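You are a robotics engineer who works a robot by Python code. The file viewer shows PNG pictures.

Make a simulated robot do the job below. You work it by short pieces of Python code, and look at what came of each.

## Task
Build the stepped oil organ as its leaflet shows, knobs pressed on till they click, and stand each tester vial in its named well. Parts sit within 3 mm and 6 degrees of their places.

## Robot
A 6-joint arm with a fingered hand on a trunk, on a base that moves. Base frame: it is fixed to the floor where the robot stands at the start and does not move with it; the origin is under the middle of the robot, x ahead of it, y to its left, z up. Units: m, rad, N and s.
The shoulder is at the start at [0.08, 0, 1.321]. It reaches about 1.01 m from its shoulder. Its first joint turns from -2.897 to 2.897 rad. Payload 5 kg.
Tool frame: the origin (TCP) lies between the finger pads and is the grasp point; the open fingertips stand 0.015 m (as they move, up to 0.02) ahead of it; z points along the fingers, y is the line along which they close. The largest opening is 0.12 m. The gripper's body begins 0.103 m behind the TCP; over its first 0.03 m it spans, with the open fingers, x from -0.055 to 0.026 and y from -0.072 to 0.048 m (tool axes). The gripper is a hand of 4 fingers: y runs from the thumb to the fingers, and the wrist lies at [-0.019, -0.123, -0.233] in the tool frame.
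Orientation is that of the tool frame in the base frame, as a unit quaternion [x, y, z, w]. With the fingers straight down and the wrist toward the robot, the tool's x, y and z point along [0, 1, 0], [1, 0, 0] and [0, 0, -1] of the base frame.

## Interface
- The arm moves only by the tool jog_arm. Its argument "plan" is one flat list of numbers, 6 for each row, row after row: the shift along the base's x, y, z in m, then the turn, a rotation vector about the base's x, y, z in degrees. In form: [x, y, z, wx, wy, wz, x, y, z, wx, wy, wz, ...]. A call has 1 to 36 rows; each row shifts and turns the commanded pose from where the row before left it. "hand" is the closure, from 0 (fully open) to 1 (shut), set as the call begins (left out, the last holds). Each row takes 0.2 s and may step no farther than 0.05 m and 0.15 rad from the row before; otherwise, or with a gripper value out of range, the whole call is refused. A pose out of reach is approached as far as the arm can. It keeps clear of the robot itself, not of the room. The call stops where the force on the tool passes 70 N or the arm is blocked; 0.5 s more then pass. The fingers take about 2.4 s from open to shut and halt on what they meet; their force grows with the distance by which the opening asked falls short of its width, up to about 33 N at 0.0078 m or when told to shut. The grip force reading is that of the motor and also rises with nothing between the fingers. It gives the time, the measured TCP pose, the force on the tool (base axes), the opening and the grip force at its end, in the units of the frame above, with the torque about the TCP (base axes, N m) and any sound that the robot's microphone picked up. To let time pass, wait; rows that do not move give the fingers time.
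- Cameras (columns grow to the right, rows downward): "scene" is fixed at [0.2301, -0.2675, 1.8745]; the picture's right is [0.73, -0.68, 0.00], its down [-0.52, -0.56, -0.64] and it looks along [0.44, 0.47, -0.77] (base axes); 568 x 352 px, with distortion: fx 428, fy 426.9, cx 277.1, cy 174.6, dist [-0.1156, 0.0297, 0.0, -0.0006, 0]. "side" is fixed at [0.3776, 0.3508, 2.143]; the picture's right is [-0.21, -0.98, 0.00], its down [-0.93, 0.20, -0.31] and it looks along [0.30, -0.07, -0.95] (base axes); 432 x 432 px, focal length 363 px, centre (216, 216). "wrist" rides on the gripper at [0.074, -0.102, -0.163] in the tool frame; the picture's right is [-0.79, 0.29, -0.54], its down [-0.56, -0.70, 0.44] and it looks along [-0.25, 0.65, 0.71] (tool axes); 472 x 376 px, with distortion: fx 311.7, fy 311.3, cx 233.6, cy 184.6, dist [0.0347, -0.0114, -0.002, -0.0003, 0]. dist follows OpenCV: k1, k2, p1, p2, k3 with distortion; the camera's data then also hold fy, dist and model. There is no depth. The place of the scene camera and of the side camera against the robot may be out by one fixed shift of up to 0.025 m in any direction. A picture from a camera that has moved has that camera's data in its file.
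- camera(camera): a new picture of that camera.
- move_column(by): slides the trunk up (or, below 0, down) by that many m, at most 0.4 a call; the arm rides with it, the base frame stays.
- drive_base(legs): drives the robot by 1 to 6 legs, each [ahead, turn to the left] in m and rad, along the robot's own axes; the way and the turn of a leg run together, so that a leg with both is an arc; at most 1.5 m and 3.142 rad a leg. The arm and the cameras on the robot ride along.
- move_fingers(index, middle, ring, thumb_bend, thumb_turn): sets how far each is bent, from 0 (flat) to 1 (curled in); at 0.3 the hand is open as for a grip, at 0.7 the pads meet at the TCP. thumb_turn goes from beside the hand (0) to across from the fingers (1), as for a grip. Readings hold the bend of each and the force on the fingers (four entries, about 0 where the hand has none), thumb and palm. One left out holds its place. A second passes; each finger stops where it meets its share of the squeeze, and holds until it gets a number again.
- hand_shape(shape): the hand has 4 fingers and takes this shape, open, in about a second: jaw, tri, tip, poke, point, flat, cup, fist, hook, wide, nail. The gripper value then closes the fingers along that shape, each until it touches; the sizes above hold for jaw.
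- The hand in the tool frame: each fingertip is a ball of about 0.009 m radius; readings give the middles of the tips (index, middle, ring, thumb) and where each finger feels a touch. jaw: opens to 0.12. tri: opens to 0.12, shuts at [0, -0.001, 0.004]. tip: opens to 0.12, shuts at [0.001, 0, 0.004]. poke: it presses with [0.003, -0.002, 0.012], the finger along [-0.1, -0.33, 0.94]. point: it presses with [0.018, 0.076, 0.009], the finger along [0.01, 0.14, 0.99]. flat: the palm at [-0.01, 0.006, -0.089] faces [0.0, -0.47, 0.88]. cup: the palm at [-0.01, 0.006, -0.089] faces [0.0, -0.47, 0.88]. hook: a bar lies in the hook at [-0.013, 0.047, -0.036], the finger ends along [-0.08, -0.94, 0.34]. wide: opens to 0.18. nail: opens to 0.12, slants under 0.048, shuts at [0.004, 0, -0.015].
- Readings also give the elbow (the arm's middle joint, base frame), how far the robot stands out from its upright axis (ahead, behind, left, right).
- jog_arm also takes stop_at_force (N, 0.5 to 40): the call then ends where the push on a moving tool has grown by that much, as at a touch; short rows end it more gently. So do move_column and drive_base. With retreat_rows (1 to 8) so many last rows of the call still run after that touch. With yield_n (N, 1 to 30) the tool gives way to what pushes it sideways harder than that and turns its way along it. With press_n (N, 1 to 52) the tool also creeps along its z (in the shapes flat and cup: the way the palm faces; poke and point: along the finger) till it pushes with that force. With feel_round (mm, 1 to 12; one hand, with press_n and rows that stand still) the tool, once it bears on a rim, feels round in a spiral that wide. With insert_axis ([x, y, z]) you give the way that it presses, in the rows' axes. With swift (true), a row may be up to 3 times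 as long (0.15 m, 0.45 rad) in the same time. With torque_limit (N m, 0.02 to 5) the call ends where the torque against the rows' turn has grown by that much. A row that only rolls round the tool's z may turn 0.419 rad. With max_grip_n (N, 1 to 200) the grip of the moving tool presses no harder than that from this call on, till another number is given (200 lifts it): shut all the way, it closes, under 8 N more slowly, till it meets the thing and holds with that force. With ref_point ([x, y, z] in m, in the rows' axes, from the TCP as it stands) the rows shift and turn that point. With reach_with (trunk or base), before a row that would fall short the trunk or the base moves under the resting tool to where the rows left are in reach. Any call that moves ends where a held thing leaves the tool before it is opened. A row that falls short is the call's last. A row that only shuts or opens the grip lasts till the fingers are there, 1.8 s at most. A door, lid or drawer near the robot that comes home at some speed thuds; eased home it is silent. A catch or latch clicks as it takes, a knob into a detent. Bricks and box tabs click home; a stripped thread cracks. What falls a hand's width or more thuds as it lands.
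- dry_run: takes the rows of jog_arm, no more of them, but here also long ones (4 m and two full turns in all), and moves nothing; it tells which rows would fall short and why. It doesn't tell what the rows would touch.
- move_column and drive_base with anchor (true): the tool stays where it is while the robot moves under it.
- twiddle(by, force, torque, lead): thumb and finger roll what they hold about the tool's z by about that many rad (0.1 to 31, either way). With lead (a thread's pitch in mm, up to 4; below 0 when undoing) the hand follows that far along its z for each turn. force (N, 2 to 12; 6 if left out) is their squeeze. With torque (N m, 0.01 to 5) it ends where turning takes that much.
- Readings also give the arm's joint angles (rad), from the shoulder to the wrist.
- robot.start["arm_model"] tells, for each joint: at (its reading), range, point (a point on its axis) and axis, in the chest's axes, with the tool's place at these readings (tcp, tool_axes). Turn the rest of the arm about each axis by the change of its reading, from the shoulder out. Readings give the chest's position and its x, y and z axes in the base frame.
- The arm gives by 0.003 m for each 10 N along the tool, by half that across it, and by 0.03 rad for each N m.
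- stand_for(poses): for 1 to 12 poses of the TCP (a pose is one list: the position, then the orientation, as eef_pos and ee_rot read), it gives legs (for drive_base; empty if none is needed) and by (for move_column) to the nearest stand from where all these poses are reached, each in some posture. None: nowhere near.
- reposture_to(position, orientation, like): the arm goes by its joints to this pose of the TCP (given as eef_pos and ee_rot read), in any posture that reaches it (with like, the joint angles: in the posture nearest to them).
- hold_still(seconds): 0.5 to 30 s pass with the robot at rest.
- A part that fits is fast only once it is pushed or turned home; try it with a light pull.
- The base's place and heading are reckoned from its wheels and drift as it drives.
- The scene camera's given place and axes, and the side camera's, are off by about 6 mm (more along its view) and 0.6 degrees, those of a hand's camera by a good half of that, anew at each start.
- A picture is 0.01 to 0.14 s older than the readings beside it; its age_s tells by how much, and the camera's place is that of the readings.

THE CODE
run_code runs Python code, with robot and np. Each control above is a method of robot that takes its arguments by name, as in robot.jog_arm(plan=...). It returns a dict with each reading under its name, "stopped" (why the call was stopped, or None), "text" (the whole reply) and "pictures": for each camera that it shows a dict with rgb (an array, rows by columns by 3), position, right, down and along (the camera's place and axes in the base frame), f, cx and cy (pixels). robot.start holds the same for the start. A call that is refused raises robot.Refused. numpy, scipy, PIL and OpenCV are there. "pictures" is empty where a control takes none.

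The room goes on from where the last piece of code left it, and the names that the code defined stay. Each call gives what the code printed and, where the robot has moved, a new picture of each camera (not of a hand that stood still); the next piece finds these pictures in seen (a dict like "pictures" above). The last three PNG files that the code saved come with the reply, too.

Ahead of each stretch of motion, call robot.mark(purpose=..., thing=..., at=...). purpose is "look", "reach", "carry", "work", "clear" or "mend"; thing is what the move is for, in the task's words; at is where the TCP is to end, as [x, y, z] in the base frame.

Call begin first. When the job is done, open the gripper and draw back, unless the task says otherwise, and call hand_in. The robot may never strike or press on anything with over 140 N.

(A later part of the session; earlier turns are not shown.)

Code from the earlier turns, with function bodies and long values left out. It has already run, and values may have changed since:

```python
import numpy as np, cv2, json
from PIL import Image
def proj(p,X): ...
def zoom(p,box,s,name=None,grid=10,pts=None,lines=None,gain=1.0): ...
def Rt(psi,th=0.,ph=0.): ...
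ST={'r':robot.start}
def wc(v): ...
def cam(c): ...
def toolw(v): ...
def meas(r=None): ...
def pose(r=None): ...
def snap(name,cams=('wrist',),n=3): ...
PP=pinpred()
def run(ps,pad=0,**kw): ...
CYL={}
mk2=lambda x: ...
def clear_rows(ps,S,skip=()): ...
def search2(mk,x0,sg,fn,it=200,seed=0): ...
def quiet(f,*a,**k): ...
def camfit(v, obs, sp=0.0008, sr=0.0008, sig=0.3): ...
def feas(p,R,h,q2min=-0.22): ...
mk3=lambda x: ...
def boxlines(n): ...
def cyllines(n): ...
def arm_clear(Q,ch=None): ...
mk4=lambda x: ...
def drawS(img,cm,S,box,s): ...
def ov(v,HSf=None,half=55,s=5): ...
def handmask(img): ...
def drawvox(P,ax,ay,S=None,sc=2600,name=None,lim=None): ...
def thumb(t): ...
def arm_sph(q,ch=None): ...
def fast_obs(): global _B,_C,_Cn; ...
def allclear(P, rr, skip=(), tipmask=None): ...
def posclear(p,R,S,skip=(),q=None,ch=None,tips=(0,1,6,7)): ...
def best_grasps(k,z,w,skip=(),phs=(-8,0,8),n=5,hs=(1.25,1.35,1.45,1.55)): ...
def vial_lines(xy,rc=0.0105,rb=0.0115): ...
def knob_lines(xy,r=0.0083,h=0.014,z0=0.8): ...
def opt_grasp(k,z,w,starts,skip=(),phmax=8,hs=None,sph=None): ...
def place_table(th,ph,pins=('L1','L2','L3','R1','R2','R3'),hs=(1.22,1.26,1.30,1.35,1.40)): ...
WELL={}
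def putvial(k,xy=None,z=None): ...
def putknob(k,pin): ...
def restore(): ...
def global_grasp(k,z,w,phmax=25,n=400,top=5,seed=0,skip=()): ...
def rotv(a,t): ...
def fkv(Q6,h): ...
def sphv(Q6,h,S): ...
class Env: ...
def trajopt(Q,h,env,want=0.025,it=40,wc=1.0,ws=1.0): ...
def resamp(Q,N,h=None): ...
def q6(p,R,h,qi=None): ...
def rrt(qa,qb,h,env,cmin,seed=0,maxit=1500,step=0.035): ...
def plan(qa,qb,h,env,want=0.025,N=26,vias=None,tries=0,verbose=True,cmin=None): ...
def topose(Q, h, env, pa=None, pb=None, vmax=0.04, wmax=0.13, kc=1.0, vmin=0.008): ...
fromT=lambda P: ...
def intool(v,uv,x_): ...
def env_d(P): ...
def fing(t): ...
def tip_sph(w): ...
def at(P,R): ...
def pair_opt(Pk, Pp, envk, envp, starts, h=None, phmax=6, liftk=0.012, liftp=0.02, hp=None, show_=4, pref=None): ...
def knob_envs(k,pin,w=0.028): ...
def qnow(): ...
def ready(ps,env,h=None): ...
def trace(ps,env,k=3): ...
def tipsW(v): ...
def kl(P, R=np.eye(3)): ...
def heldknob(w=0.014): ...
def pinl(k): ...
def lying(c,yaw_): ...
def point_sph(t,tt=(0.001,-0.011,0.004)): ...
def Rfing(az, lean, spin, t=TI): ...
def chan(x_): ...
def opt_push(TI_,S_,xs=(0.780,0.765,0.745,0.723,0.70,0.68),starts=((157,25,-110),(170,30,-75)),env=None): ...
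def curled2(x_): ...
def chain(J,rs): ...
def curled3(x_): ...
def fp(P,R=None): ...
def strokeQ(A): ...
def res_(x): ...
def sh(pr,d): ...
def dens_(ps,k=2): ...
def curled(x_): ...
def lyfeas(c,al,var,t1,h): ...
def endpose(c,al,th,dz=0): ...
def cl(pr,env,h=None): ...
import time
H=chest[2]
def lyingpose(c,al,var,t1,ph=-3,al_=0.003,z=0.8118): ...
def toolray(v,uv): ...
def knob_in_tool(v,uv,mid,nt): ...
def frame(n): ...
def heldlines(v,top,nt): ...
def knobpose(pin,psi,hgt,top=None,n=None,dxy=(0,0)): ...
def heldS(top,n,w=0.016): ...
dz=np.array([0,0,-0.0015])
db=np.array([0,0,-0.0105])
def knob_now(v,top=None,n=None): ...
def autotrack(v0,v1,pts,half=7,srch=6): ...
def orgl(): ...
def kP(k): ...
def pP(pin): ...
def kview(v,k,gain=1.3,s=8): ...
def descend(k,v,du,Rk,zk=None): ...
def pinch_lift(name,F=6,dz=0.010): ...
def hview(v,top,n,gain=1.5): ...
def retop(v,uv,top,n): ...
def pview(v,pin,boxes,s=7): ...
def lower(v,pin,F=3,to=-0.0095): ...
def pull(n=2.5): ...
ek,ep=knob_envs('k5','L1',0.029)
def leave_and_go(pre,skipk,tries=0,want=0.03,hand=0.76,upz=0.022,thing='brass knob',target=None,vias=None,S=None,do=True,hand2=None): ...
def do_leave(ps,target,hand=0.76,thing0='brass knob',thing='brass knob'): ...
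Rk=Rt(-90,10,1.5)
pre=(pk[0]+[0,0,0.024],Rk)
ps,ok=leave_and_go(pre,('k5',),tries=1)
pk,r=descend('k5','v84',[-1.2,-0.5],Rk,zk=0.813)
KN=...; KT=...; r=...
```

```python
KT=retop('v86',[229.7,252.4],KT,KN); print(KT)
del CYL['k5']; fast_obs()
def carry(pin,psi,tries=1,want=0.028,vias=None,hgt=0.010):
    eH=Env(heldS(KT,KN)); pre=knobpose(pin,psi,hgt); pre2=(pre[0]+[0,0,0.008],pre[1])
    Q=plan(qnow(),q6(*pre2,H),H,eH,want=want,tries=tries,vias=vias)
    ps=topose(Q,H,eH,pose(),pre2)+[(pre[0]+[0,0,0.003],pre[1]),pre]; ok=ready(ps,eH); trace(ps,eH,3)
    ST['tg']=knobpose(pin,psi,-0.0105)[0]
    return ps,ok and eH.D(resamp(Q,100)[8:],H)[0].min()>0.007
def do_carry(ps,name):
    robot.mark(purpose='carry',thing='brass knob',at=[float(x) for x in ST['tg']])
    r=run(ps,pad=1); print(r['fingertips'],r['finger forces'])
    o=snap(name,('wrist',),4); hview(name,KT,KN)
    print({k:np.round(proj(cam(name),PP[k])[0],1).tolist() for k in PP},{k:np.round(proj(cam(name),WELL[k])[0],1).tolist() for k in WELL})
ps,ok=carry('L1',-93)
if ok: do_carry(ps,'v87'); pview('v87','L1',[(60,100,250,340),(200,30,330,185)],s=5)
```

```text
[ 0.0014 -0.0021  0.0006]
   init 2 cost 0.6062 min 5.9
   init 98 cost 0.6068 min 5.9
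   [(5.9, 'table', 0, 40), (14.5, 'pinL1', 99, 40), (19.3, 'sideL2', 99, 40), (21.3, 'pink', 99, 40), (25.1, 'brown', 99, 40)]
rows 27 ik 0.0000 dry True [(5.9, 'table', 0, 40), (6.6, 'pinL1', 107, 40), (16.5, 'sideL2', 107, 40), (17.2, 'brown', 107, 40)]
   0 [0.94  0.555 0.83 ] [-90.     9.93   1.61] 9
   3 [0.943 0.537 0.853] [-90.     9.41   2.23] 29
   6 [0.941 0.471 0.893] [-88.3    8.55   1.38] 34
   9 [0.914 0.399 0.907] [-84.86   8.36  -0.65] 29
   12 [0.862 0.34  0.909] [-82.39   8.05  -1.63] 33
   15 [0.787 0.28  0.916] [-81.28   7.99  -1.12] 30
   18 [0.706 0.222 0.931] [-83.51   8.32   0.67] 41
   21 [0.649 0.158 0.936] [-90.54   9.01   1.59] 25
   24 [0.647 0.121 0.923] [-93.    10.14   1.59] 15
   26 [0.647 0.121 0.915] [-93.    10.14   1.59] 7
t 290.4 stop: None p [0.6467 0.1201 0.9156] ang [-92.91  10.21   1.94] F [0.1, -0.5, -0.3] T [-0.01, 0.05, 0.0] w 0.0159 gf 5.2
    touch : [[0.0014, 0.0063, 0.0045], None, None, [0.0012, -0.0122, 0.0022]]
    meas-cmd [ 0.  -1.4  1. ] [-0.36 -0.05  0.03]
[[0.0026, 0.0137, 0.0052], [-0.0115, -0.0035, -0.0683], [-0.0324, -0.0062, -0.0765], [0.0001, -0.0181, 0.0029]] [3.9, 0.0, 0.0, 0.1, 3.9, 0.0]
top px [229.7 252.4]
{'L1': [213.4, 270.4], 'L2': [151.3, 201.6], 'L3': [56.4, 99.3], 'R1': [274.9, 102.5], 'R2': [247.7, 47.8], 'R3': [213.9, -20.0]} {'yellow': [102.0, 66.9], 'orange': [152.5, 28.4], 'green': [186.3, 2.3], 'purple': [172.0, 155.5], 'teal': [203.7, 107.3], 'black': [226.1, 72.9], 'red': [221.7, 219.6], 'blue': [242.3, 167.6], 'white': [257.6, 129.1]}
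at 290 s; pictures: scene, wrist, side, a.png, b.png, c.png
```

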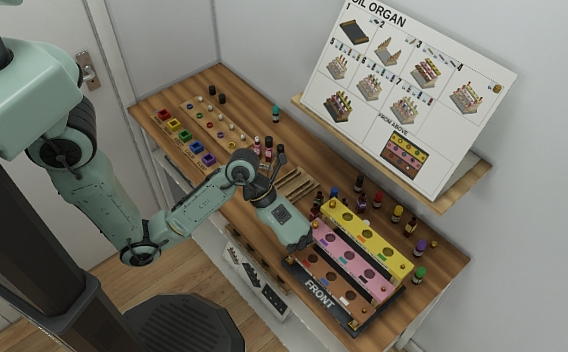

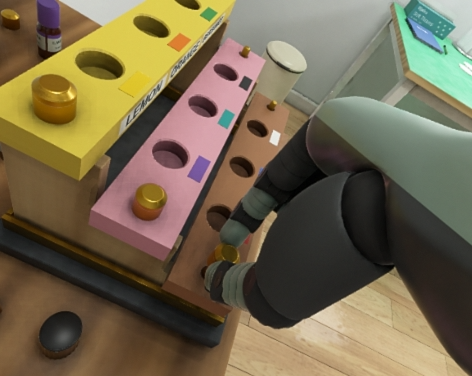

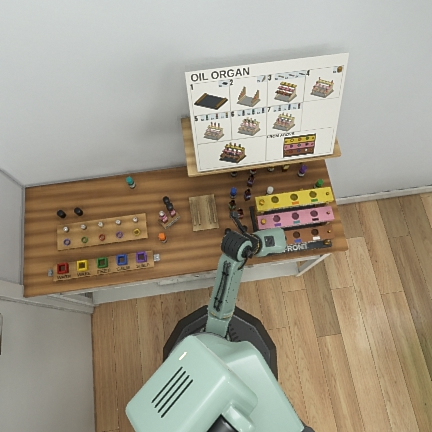

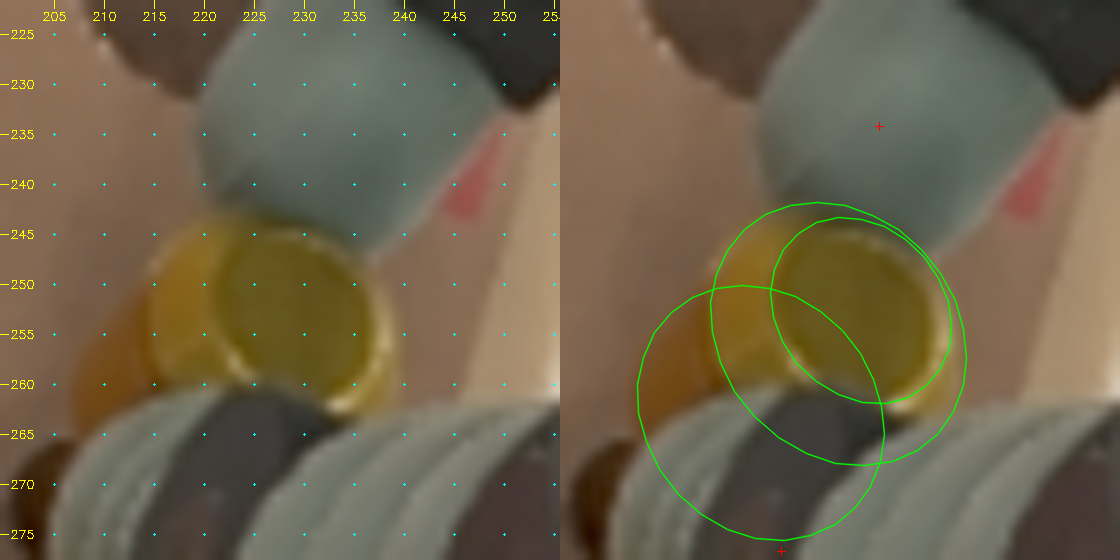

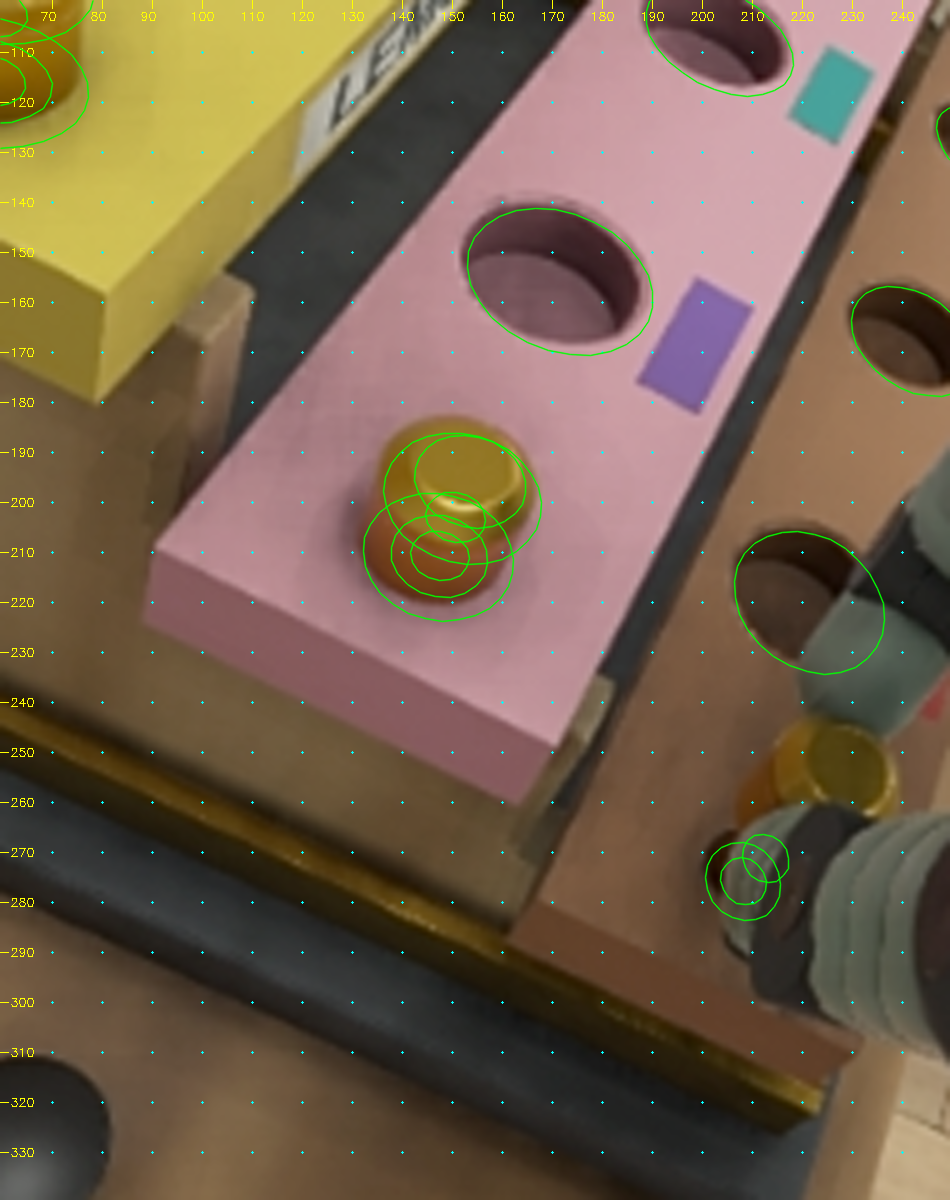

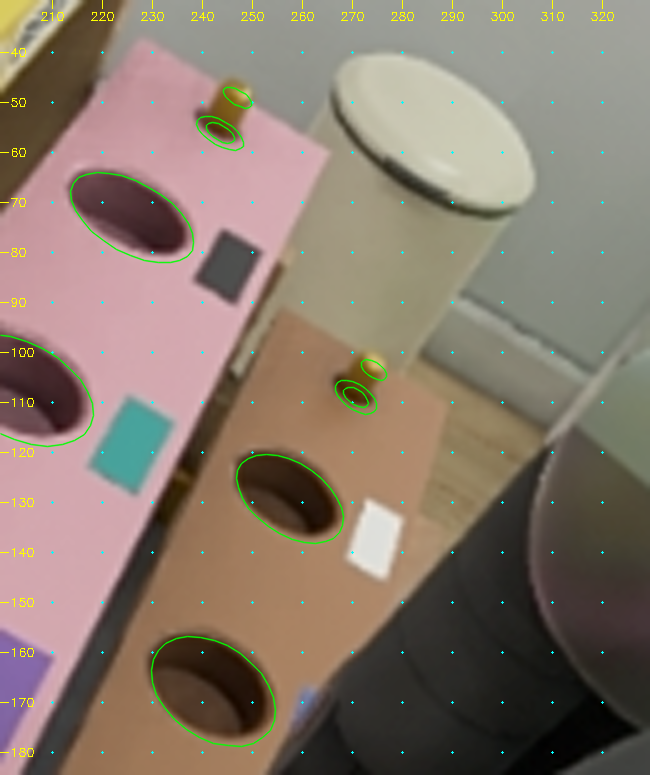

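```python
def offfit(v,items):
    c0=wc(v); camfit(v,[(np.array(X),proj(c0,X)[0]+d) for X,d in items],sp=0.001,sr=0.002,sig=0.4)
offfit('v87',[(PP['L2']+[0,0,0.0075],[-0.6,-2.4]),(WELL['purple'],[-1.4,-1.5]),(WELL['red'],[-0.8,-1.0]),(WELL['white'],[-0.7,-0.7]),(PP['R1'],[-0.4,-1.0]),(PP['R2'],[-0.4,-1.2])])
KT=retop('v87',[229.4,252.8],KT,KN)
B,n=knob_now('v87'); print(np.round((B-PP['L1'])*1000,1),n)
robot.mark(purpose='work',thing='brass knob',at=[float(x) for x in ST['tg']])
def press():
    p,R=pose(); h_=meas()[0][2]-ST['z0']; d=h_+0.0155
    r=run([(p+[0,0,-d*f],R) for f in (0.2,0.4,0.6,0.75,0.88,1)],stop_at_force=10,max_grip_n=7); print(r['fingertips'],r['finger forces'],'hgt %.1f'%((meas()[0][2]-ST['z0'])*1000)); return r
r=lower('v87','L1')
if not r['stopped']:
    r=press()
    if r.get('heard'): r=pull()
o=snap('v88',('wrist',),4); hview('v88',KT,KN)
```

```text
v87 off [-0.8  0.6 -0.6 -0.2  1.  -0.1] res [-0.4  0.4  0.6 -0.1  0.1 -0.3  0.2 -0.3 -0.1  0.1 -0.1  0.1]
[-0.8 -0.5 10.5] [0.0002 0.0064 1.    ]
t 292.5 stop: None p [0.6472 0.1205 0.8959] ang [-92.95  10.29   2.05] F [-0.9, -0.9, 1.0] T [-0.02, -0.01, 0.0] w 0.0159 gf 5.1
    touch : [[0.0026, 0.0062, 0.0053], None, None, [0.0006, -0.0116, 0.0029]]
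    meas-cmd [-0.2 -1.5  0.9] [-0.47 -0.12 -0.03]
[[0.0026, 0.0137, 0.0052], [-0.0115, -0.0035, -0.0683], [-0.0324, -0.0062, -0.0765], [0.0001, -0.0181, 0.0029]] [4.8, 0.0, 0.1, 0.1, 3.9, 0.1] hgt -9.2
t 293.9 stop: None p [0.6468 0.1205 0.8922] ang [-92.84  10.46   2.01] F [-0.6, 0.9, 9.3] T [0.07, -0.03, 0.0] w 0.0151 gf 6.9
    touch : [[0.0019, 0.0076, 0.0036], None, None, [-0.0025, -0.0146, 0.0069]]
    heard : snap
    meas-cmd [-0.7 -1.5  3.5] [-0.43 -0.29  0.09]
[[0.0026, 0.0137, 0.0052], [-0.0128, -0.0032, -0.0687], [-0.033, -0.0049, -0.0775], [0.0015, -0.0167, 0.003]] [6.7, 0.0, 0.0, 0.0, 10.7, 0.1] hgt -12.8
t 295.1 stop: None p [0.6461 0.1203 0.8947] ang [-92.91  10.22   1.99] F [1.3, -0.4, -1.8] T [-0.06, -0.01, -0.02] w 0.0152 gf 7.4
    touch : [[0.0021, 0.007, 0.005], None, None, [0.0016, -0.0106, 0.0026]]
    meas-cmd [-1.4 -1.8 -0. ] [-0.4  -0.06  0.02]
[5.7, 0.0, 0.0, 0.0, 5.3, 0.1] rose 2.5
top px [229.4 252.8]
at 295 s; pictures: scene, wrist, side, a.png
```

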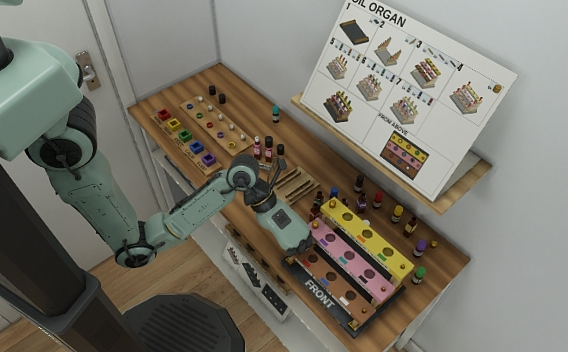

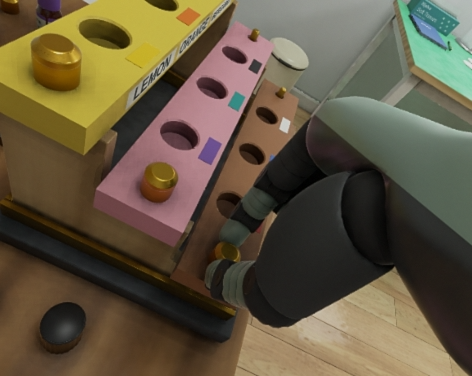

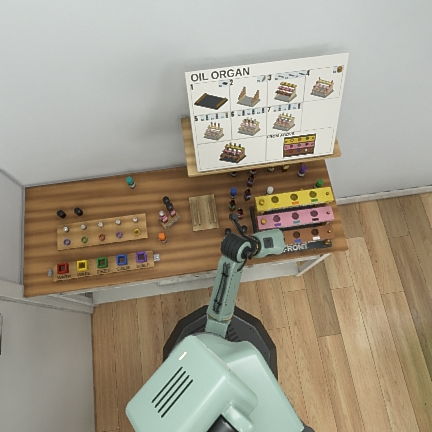

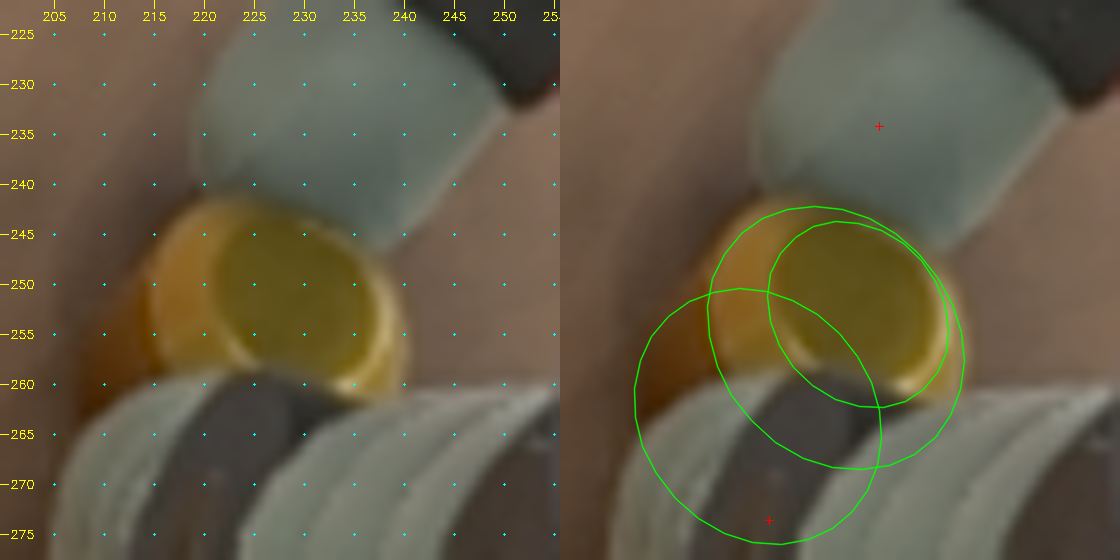

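```python
putknob('k5','L1')
t0=time.time()
for k,pin,st_ in (('k3','R1',[(-72,-18,4,-80,1.26),(-128,-5,6,-85,1.26),(-100,10,2,-85,1.3)]),('k4','R2',[(-65,7,-3,-70,1.24),(-70,20,0,-70,1.26)]),('k1','R3',[(-120,-17,-3,-25,1.26),(-100,10,2,-60,1.3),(-130,0,2,-60,1.3)])):
    ek,ep=knob_envs(k,pin,0.028); print(k,pin)
    pair_opt(kP(k),pP(pin),ek,ep,st_,pref=lambda x:0.1*abs(x[2]-2),show_=3)
print(time.time()-t0)
```

```text
k3 R1
   (np.float64(14.1), [-77.4, -21.1, 4.4, -83.5], 1.352, np.float64(12.7), np.float64(12.7), [(12.7, 'green', 0, 17), (13.7, 'greenb', 0, 3)], [(12.7, 'pink', 0, 9), (18.0, 'sideR2', 0, 2)])
   (np.float64(11.5), [-73.1, -12.5, 1.0, -84.9], 1.306, np.float64(9.3), np.float64(16.6), [(9.3, 'green', 0, 4), (9.3, 'k6', 0, 45)], [(16.6, 'pink', 0, 9), (21.2, 'sideR2', 0, 1)])
   (np.float64(8.9), [-124.5, -9.4, 6.0, -86.7], 1.251, np.float64(7.5), np.float64(17.5), [(7.5, 'green', 0, 4), (7.5, 'yelsh', 1, 22)], [(17.6, 'pink', 0, 2), (19.5, 'brown', 0, 6)])
k4 R2
   (np.float64(15.9), [-70.0, 10.0, -3.6, -90.1], 1.274, np.float64(13.3), np.float64(22.4), [(13.3, 'purple', 0, 10), (13.3, 'sqY', 0, 10)], [(22.4, 'sideR3', 0, 6), (22.4, 'yelsh', 1, 0)])
   (np.float64(14.6), [-62.8, 6.2, -2.1, -76.2], 1.247, np.float64(12.7), np.float64(16.6), [(12.7, 'sqY', 0, 10), (12.7, 'purple', 0, 10)], [(16.7, 'yelsh', 1, 0), (18.2, 'sideR3', 0, 0)])
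k1 R3
   (np.float64(11.8), [-120.2, -16.1, -1.0, -30.3], 1.285, np.float64(9.5), np.float64(20.2), [(9.5, 'wall', 1, 37), (9.5, 'whiteb', 0, 8)], [(20.3, 'leaflet', 1, 26), (22.2, 'yelsh', 0, 0)])
   (np.float64(11.8), [-120.5, -15.9, -0.5, -28.8], 1.274, np.float64(9.4), np.float64(20.5), [(9.4, 'whiteb', 0, 8), (9.4, 'wall', 1, 37)], [(20.5, 'leaflet', 1, 26), (22.3, 'yelsh', 0, 6)])
   (np.float64(10.6), [-122.0, -14.4, 2.9, -46.1], 1.308, np.float64(8.3), np.float64(19.9), [(8.3, 'wall', 1, 37), (8.6, 'whiteb', 0, 8)], [(19.9, 'leaflet', 1, 30), (21.0, 'yelsh', 0, 6)])
25.12153172492981
at 295 s; pictures: none, as the robot has not moved
```

```python
Rk=Rt(-77.4,-21,4); pk=at(kP('k3'),Rk); pre=(pk[0]+[0,0,0.024],Rk)
ek,ep=knob_envs('k3','R1',0.029)
print([round(cl((pk[0]+[0,0,d],Rk),ek),1) for d in (0,0.012,0.024,0.04,0.06,0.08,0.12)], ek.rep(q6(*pk,H)[None],H,6), np.round(q6(*pk,H),2))
ps,ok=leave_and_go(pre,('k3',),tries=3,want=0.025); print(ok)
```

```text
[np.float64(12.2), np.float64(12.2), np.float64(12.4), np.float64(-4.1), np.float64(-17.8), np.float64(-37.8), np.float64(-42.0)] [(12.2, 'green', 0, 4), (13.2, 'greenb', 0, 3), (15.4, 'purple', 0, 5), (15.7, 'k1', 0, 8), (16.2, 'table', 0, 8), (17.9, 'plate', 0, 6)] [ 0.86  0.75  0.8  -0.76 -1.3   0.8 ]
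   init 2 cost 181.9973 min -31.1
   init 69 cost 0.2557 min 11.3
   init 73 cost 0.2560 min 11.3
   init 91 cost 0.2549 min 11.3
   [(11.3, 'k5', 0, 6), (12.4, 'leaflet', 99, 56), (14.2, 'green', 99, 3), (18.9, 'greenb', 99, 1), (20.1, 'pinL1', 0, 6)]
rows 29 ik 0.0000 dry True [(0.3, 'k5', 1, 6), (3.7, 'brown', 0, 6), (6.5, 'pinL1', 1, 6), (13.0, 'leaflet', 115, 56)]
   0 [0.647 0.122 0.895] [-93.    10.14   1.59] 0
   3 [0.647 0.122 0.912] [-93.    10.14   1.59] 6
   6 [0.65  0.101 0.939] [-92.21   9.37   7.47] 20
   9 [0.675 0.053 0.979] [-90.09   7.96  21.42] 39
   12 [0.73  0.002 1.008] [-86.95   8.1   37.01] 23
   15 [ 0.789 -0.031  1.007] [-83.9   10.72  43.83] 23
   18 [ 0.832 -0.053  0.966] [-82.46   4.48  40.54] 30
   21 [ 0.853 -0.068  0.899] [-80.53 -11.06  29.9 ] 26
   24 [ 0.842 -0.074  0.848] [-78.89 -20.69  13.31] 22
   27 [ 0.835 -0.08   0.841] [-77.59 -21.11   5.16] 15
   28 [ 0.834 -0.081  0.841] [-77.4 -21.    4. ] 13
True
at 295 s; pictures: scene, wrist, side
```

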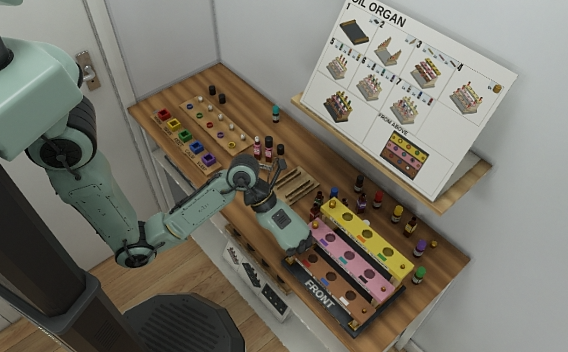

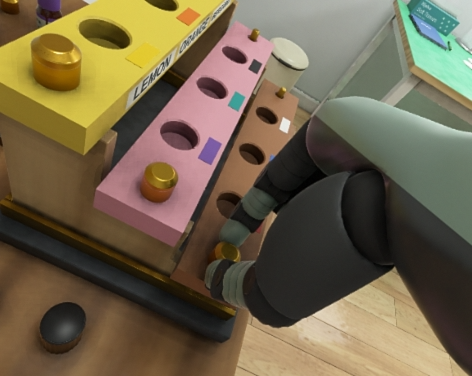

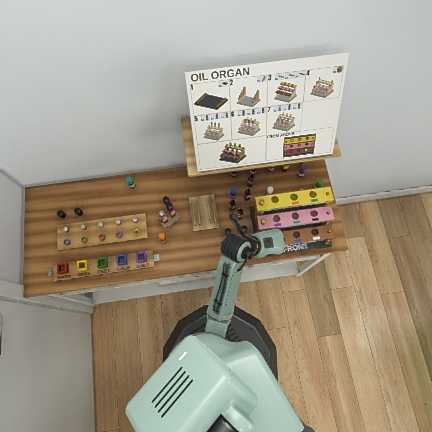

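```python
r=do_leave(ps,pk[0]); o=snap('v89',('wrist',),4); u=kview('v89','k3')
```

```text
t 297.2 stop: None p [0.6469 0.1213 0.9125] ang [-92.76  10.28   1.93] F [-0.7, -0.5, 0.6] T [-0.01, -0.02, 0.01] w 0.0285 gf 0.0
    meas-cmd [-0.6 -0.7  0.2] [-0.35 -0.12  0.17]
t 302.9 stop: None p [ 0.8335 -0.0831  0.8415] ang [-77.29 -20.88   3.93] F [0.8, 0.1, 0.3] T [-0.01, 0.01, 0.01] w 0.0285 gf 0.1
    meas-cmd [-0.2 -1.9  0.5] [ 0.09 -0.11  0.08]
top at [202.6 259.6]
at 303 s; pictures: scene, wrist, side, a.png
```

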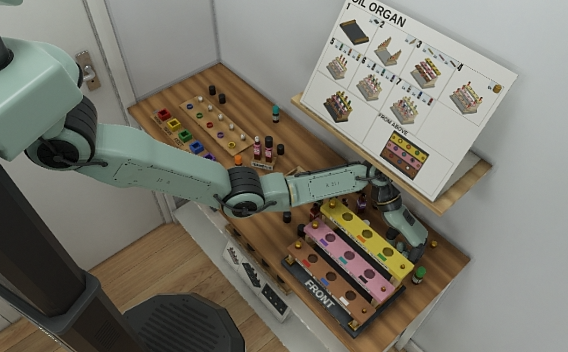

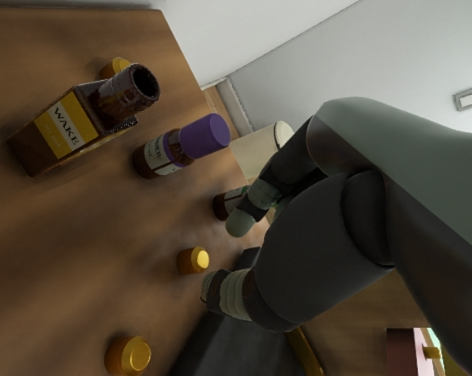

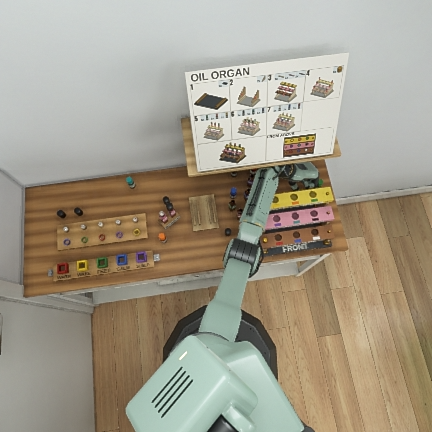

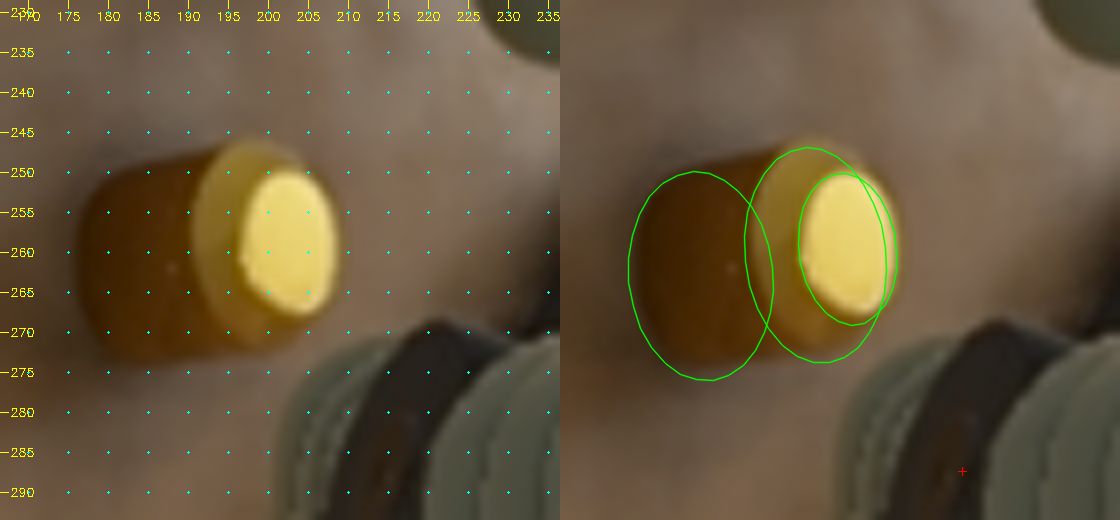

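```python
pk,r=descend('k3','v89',[0.3,-1.2],Rk,zk=0.813)
o=snap('v90',('wrist',),3); u=kview('v90','k3'); print(np.round(tipsW('v90'),4)[[0,3]])
```

```text
knob [ 0.8332 -0.081 ] shift [ 0.3 -0.8]
t 304.9 stop: stopped in row 6: the force on the tool changed by as much as was asked; the commanded pose now lies on the row's line, as far along as the tool got p [ 0.8341 -0.0824  0.8176] ang [-77.27 -20.81   3.97] F [0.4, 0.8, 0.2] T [0.02, 0.03, -0.02] w 0.0306 gf 0.1
    meas-cmd [0. 0. 0.] [0. 0. 0.]
[[0.0014, 0.0244, 0.0048], [-0.0112, -0.0049, -0.0563], [-0.0332, -0.0073, -0.0658], [0.0001, -0.0234, 0.0032]] [0.1, 0.1, 0.0, 0.1, 0.0, 0.0]
top at [231.7 254.5]
[[ 0.8397 -0.1065  0.8142]
 [ 0.8274 -0.0602  0.8131]]
at 305 s; pictures: scene, wrist, side, a.png
```

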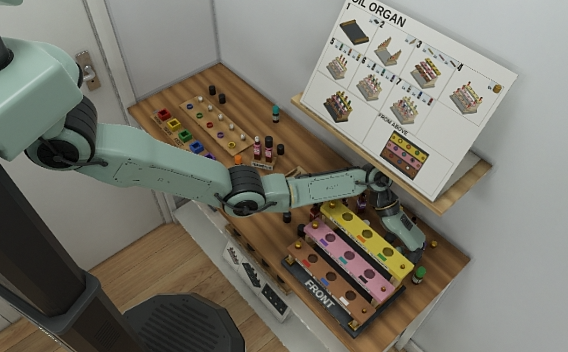

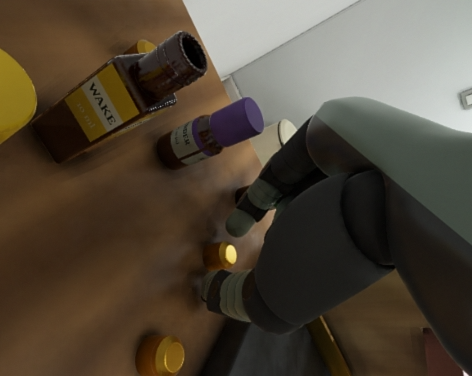

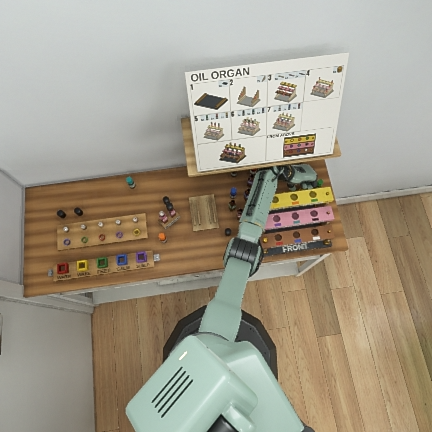

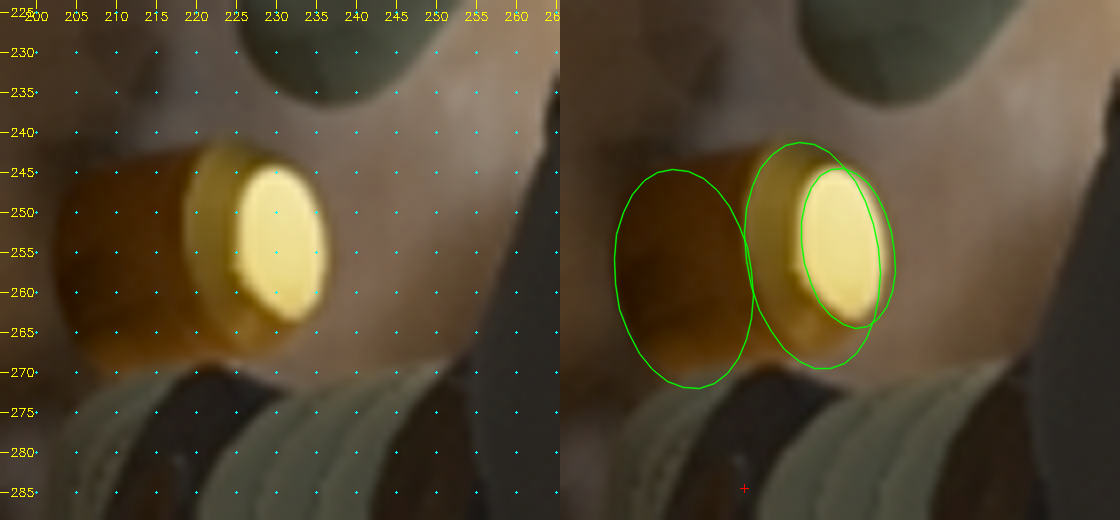

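```python
r=pinch_lift('v91',F=5.5)
p0,R0=toolw('v91a'); KT=(np.r_[CYL['k3'][:2],0.817]-p0)@R0; KN=R0[2].copy(); print(KT,KN); hview('v91',KT,KN)
```

```text
t 307.0 stop: None p [ 0.8341 -0.0824  0.8175] ang [-77.28 -20.82   4.  ] F [-0.1, 0.5, 0.1] T [0.02, -0.02, -0.01] w 0.0155 gf 5.0
    mean force : [0.11, 0.07, 0.15]
    touch : [[0.0013, 0.0073, 0.0052], None, None, [-0.0003, -0.0107, 0.0036]]
    meas-cmd [ 0.   0.  -0.1] [-0.03  0.    0.01]
[[0.0019, 0.0139, 0.0054], [-0.0107, -0.0038, -0.0669], [-0.0338, -0.0076, -0.0756], [0.0003, -0.0189, 0.0028]] [5.1, 0.0, 0.1, 0.0, 5.2, 0.0]
t 308.1 stop: None p [ 0.833  -0.0815  0.8283] ang [-77.19 -20.95   4.  ] F [-1.1, -0.3, 0.5] T [0.02, 0.04, 0.0] w 0.0155 gf 5.2
    touch : [[0.0024, 0.0067, 0.0052], None, None, [-0.0008, -0.011, 0.0046]]
    meas-cmd [-1.   1.   0.7] [-0.06  0.13  0.09]
[[0.0019, 0.0139, 0.0054], [-0.0115, -0.0024, -0.069], [-0.0327, -0.0055, -0.076], [0.0003, -0.0189, 0.0028]] [5.0, 0.0, 0.1, 0.0, 5.1, 0.0]
[-0.0004 -0.0025  0.0005] [-0.3554  0.0652 -0.9324]
top px [231.8 254.4]
at 308 s; pictures: scene, wrist, side, a.png
```

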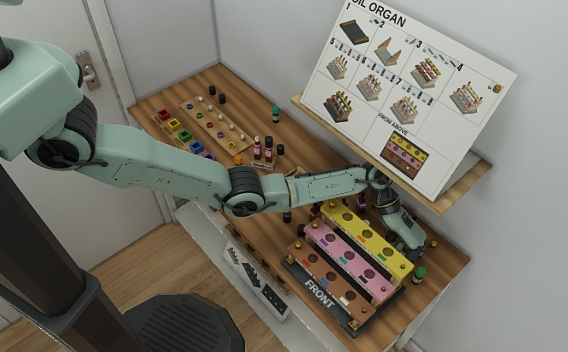

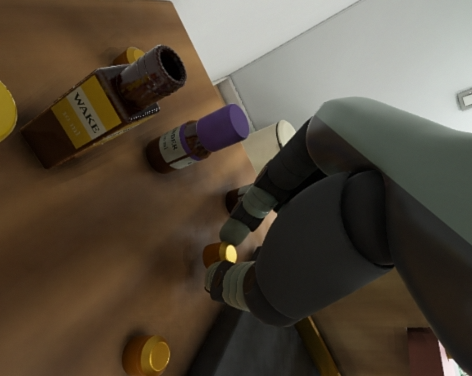

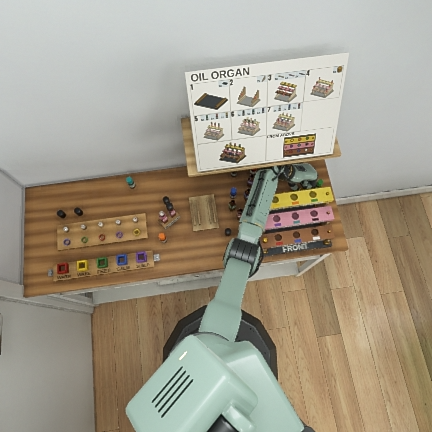

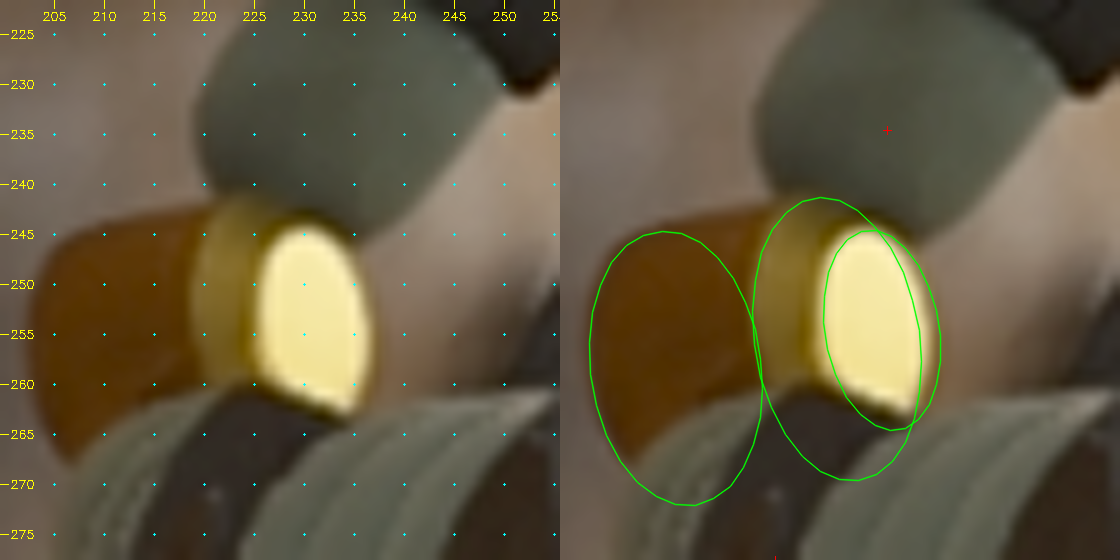

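```python
print(knob_in_tool('v91',[231.1,253.7],np.array([0.0008,-0.002,0.0046]),KN), retop('v91',[231.1,253.7],KT,KN))
KT=(knob_in_tool('v91',[231.1,253.7],np.array([0.0008,-0.002,0.0046]),KN)+retop('v91',[231.1,253.7],KT,KN))/2
del CYL['k3']; fast_obs()
ek,ep=knob_envs('k3','R1',0.02)
print([(ps_,round(cl(knobpose('R1',ps_,-0.0105),ep),1)) for ps_ in (-100,-90,-83,-75,-65)])
ps,ok=carry('R1',-84,tries=2,want=0.025); print(ok)
```

```text
along 3.2 miss [ 0.1  0.1 -0. ]
[-0.0003 -0.0017  0.0016] [ 0.0004 -0.0026  0.0002]
along 3.2 miss [ 0.1  0.1 -0. ]
[(-100, np.float64(2.8)), (-90, np.float64(8.6)), (-83, np.float64(11.7)), (-75, np.float64(6.5)), (-65, np.float64(-0.0))]
   init 2 cost 144.2996 min -27.9
   init 81 cost 0.4840 min 6.1
   init 51 cost 0.4821 min 6.1
   [(6.1, 'table', 0, 40), (11.9, 'green', 0, 12), (14.5, 'pinR1', 99, 40), (17.9, 'greenb', 0, 3), (18.9, 'pink', 99, 2)]
rows 24 ik 0.0000 dry True [(5.9, 'pinR1', 95, 40), (6.1, 'table', 0, 40), (11.8, 'green', 1, 12), (13.9, 'pink', 95, 2)]
   0 [ 0.835 -0.082  0.831] [-77.55 -21.21   5.16] 9
   3 [ 0.843 -0.083  0.86 ] [-79.89 -23.29  14.7 ] 24
   6 [ 0.844 -0.109  0.922] [-83.22 -20.51  34.02] 26
   9 [ 0.823 -0.161  0.97 ] [-82.43 -13.74  44.43] 23
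   12 [ 0.775 -0.194  0.993] [-85.5  -12.95  40.95] 24
   15 [ 0.703 -0.183  0.983] [-89.68 -18.47  29.81] 25
   18 [ 0.643 -0.143  0.95 ] [-88.02 -22.72  13.34] 24
   21 [ 0.635 -0.115  0.923] [-84.   -20.82   4.  ] 14
   23 [ 0.635 -0.115  0.915] [-84.   -20.82   4.  ] 6
True
at 308 s; pictures: scene, wrist, side
```

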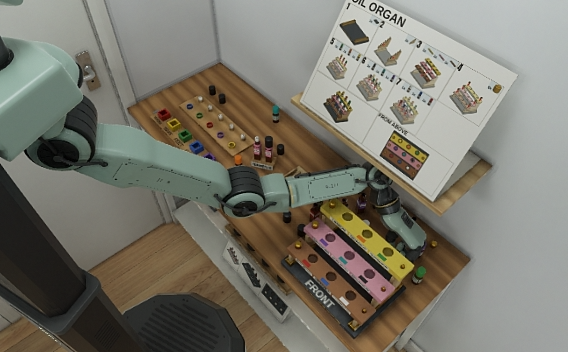

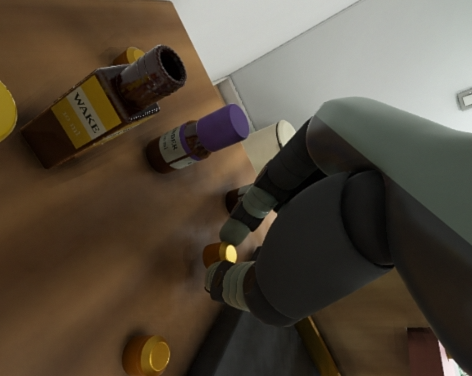

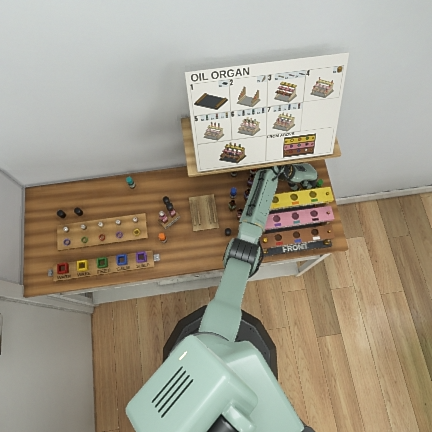

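```python
do_carry(ps,'v92')
```

```text
t 313.3 stop: None p [ 0.6337 -0.1135  0.9165] ang [-84.28 -21.07   4.05] F [-0.8, -1.1, 0.2] T [0.01, 0.03, 0.01] w 0.0152 gf 5.7
    touch : [[0.0013, 0.0078, 0.0045], None, None, [0.001, -0.0097, 0.0035]]
    meas-cmd [-1.7  1.2  1.5] [-0.07  0.25 -0.26]
[[0.0019, 0.0139, 0.0054], [-0.0115, -0.0024, -0.069], [-0.0337, -0.0062, -0.0771], [0.001, -0.0174, 0.0036]] [3.9, 0.1, 0.0, 0.0, 4.0, 0.1]
top px [231.1 253.7]
{'L1': [16643.5, -28427.0], 'L2': [-3754920.8, 4647238.9], 'L3': [747.0, -170.0], 'R1': [197.2, 256.7], 'R2': [195.3, 171.2], 'R3': [191.4, 32.0]} {'yellow': [-750500.1, 298958.0], 'orange': [-251.8, 173.0], 'green': [85.0, 58.6], 'purple': [1311.5, -890.6], 'teal': [-31.1, 388.4], 'black': [122.5, 225.1], 'red': [-100.6, 691.2], 'blue': [45.2, 464.4], 'white': [141.1, 315.4]}
at 313 s; pictures: scene, wrist, side, a.png
```

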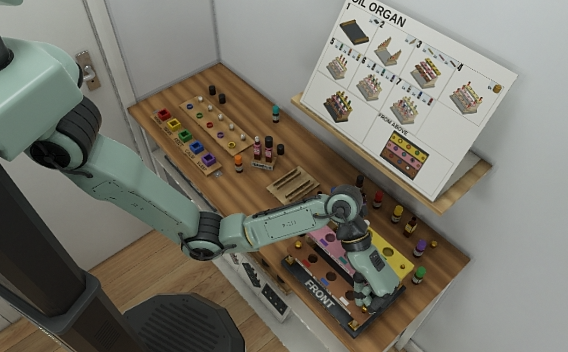

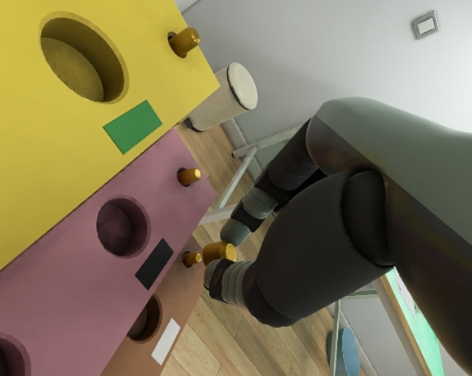

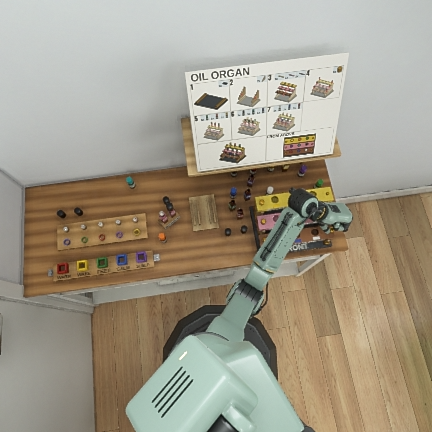

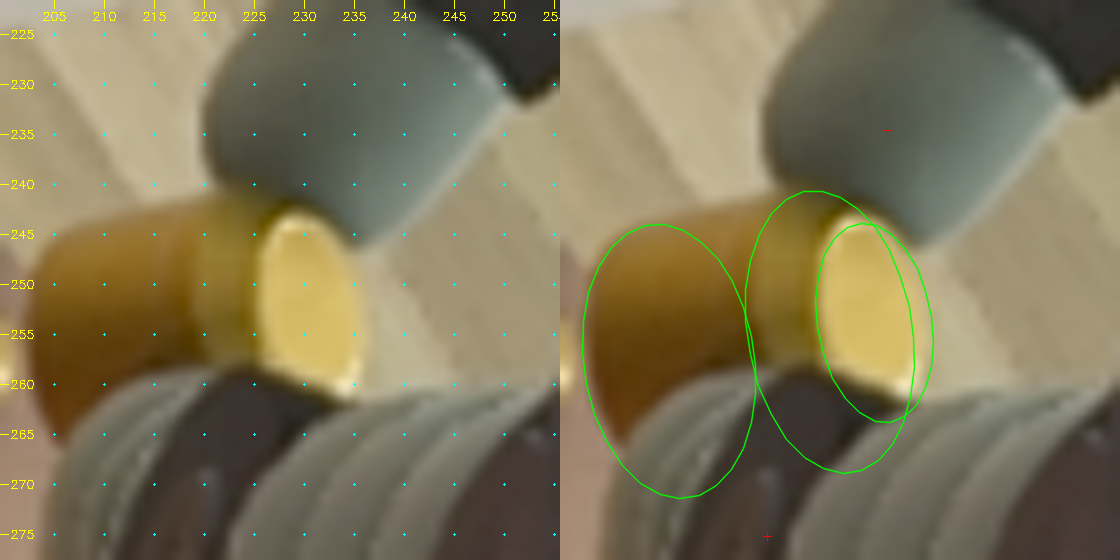

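```python
cm=cam('v92'); LL=[proj(cm,l) for k in ('R1','R2','R3') for l in pinl(k)]
ims=[]
for k in ('R1','R2','R3'):
    u=proj(cm,PP[k]+[0,0,-0.005])[0]; b=(int(u[0])-20,int(u[1])-20,int(u[0])+20,int(u[1])+20); print(k,proj(cm,PP[k]+dz)[0],proj(cm,PP[k]+db)[0])
    ims.append(np.vstack([zoom(cm,b,10,None,5,None,None,1.3),zoom(cm,b,10,None,0,None,LL,1.3)]))
Image.fromarray(np.hstack(ims)).save('/tmp/a.png')
```

```text
R1 [195.5324 256.998 ] [186.0241 258.7834]
R2 [193.3214 171.9479] [181.6799 176.3614]
R3 [188.744   33.8134] [173.6112  44.4821]
at 313 s; pictures: a.png
```

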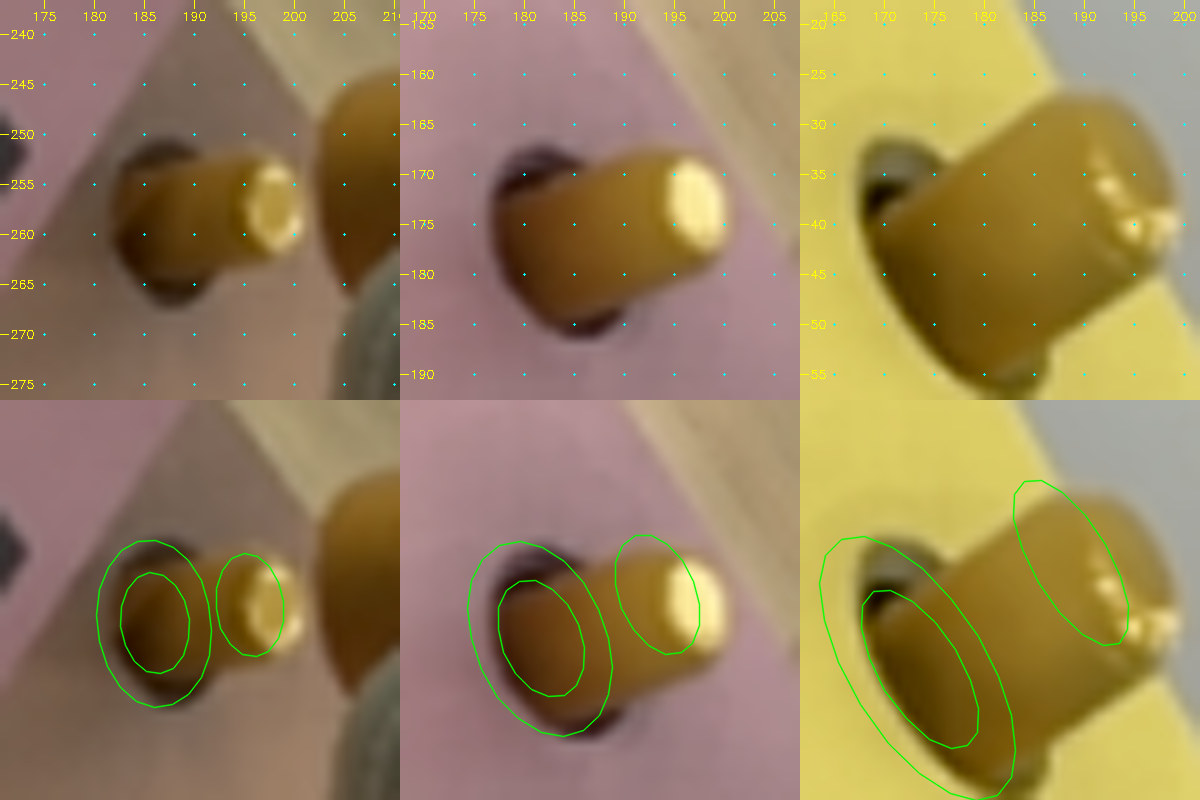

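```python
camfit('v92',[(PP['R1'],(197.9,257.3)),(PP['R2'],(197.1,173.2)),(PP['R3'],(195.0,35.0))],sp=0.0012,sr=0.002,sig=0.4)
KT=(knob_in_tool('v92',[230.7,252.9],np.array([0.001,-0.0012,0.0043]),KN)+retop('v92',[230.7,252.9],KT,KN))/2; print(KT)
B,n=knob_now('v92'); print(np.round((B-PP['R1'])*1000,1),n)
robot.mark(purpose='work',thing='brass knob',at=[float(x) for x in ST['tg']])
r=lower('v92','R1')
if not r['stopped']:
    r=press()
    if r.get('heard'): r=pull()
o=snap('v93',('wrist',),4); hview('v93',KT,KN)
```

```text
v92 off [ 1.7  0.5 -0.3  0.   3.   1. ] res [ 0.5  0.3  0.2 -0.4 -0.5  0.1]
along 2.5 miss [-0.1 -0.1  0. ]
[ 0.0003 -0.0015  0.0013]
[-0.2  1.  11.1] [0.0073 0.0012 1.    ]
t 315.0 stop: stopped in row 6: the force on the tool changed by as much as was asked; the commanded pose now lies on the row's line, as far along as the tool got p [ 0.6343 -0.1143  0.9048] ang [-84.24 -21.09   3.99] F [-0.4, -0.2, 1.3] T [-0.02, 0.0, 0.02] w 0.0143 gf 5.7
    touch : [[0.0005, 0.0084, 0.0052], None, None, [-0.001, -0.0098, 0.0045]]
    meas-cmd [0. 0. 0.] [0. 0. 0.]
[[0.0019, 0.0139, 0.0054], [-0.0115, -0.0024, -0.069], [-0.0337, -0.0062, -0.0771], [-0.0001, -0.0184, 0.0028]] [4.5, 0.0, 0.0, 0.0, 4.1, 0.1] hgt -0.6
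top px [230.7 252.9]
at 315 s; pictures: scene, wrist, side, a.png
```

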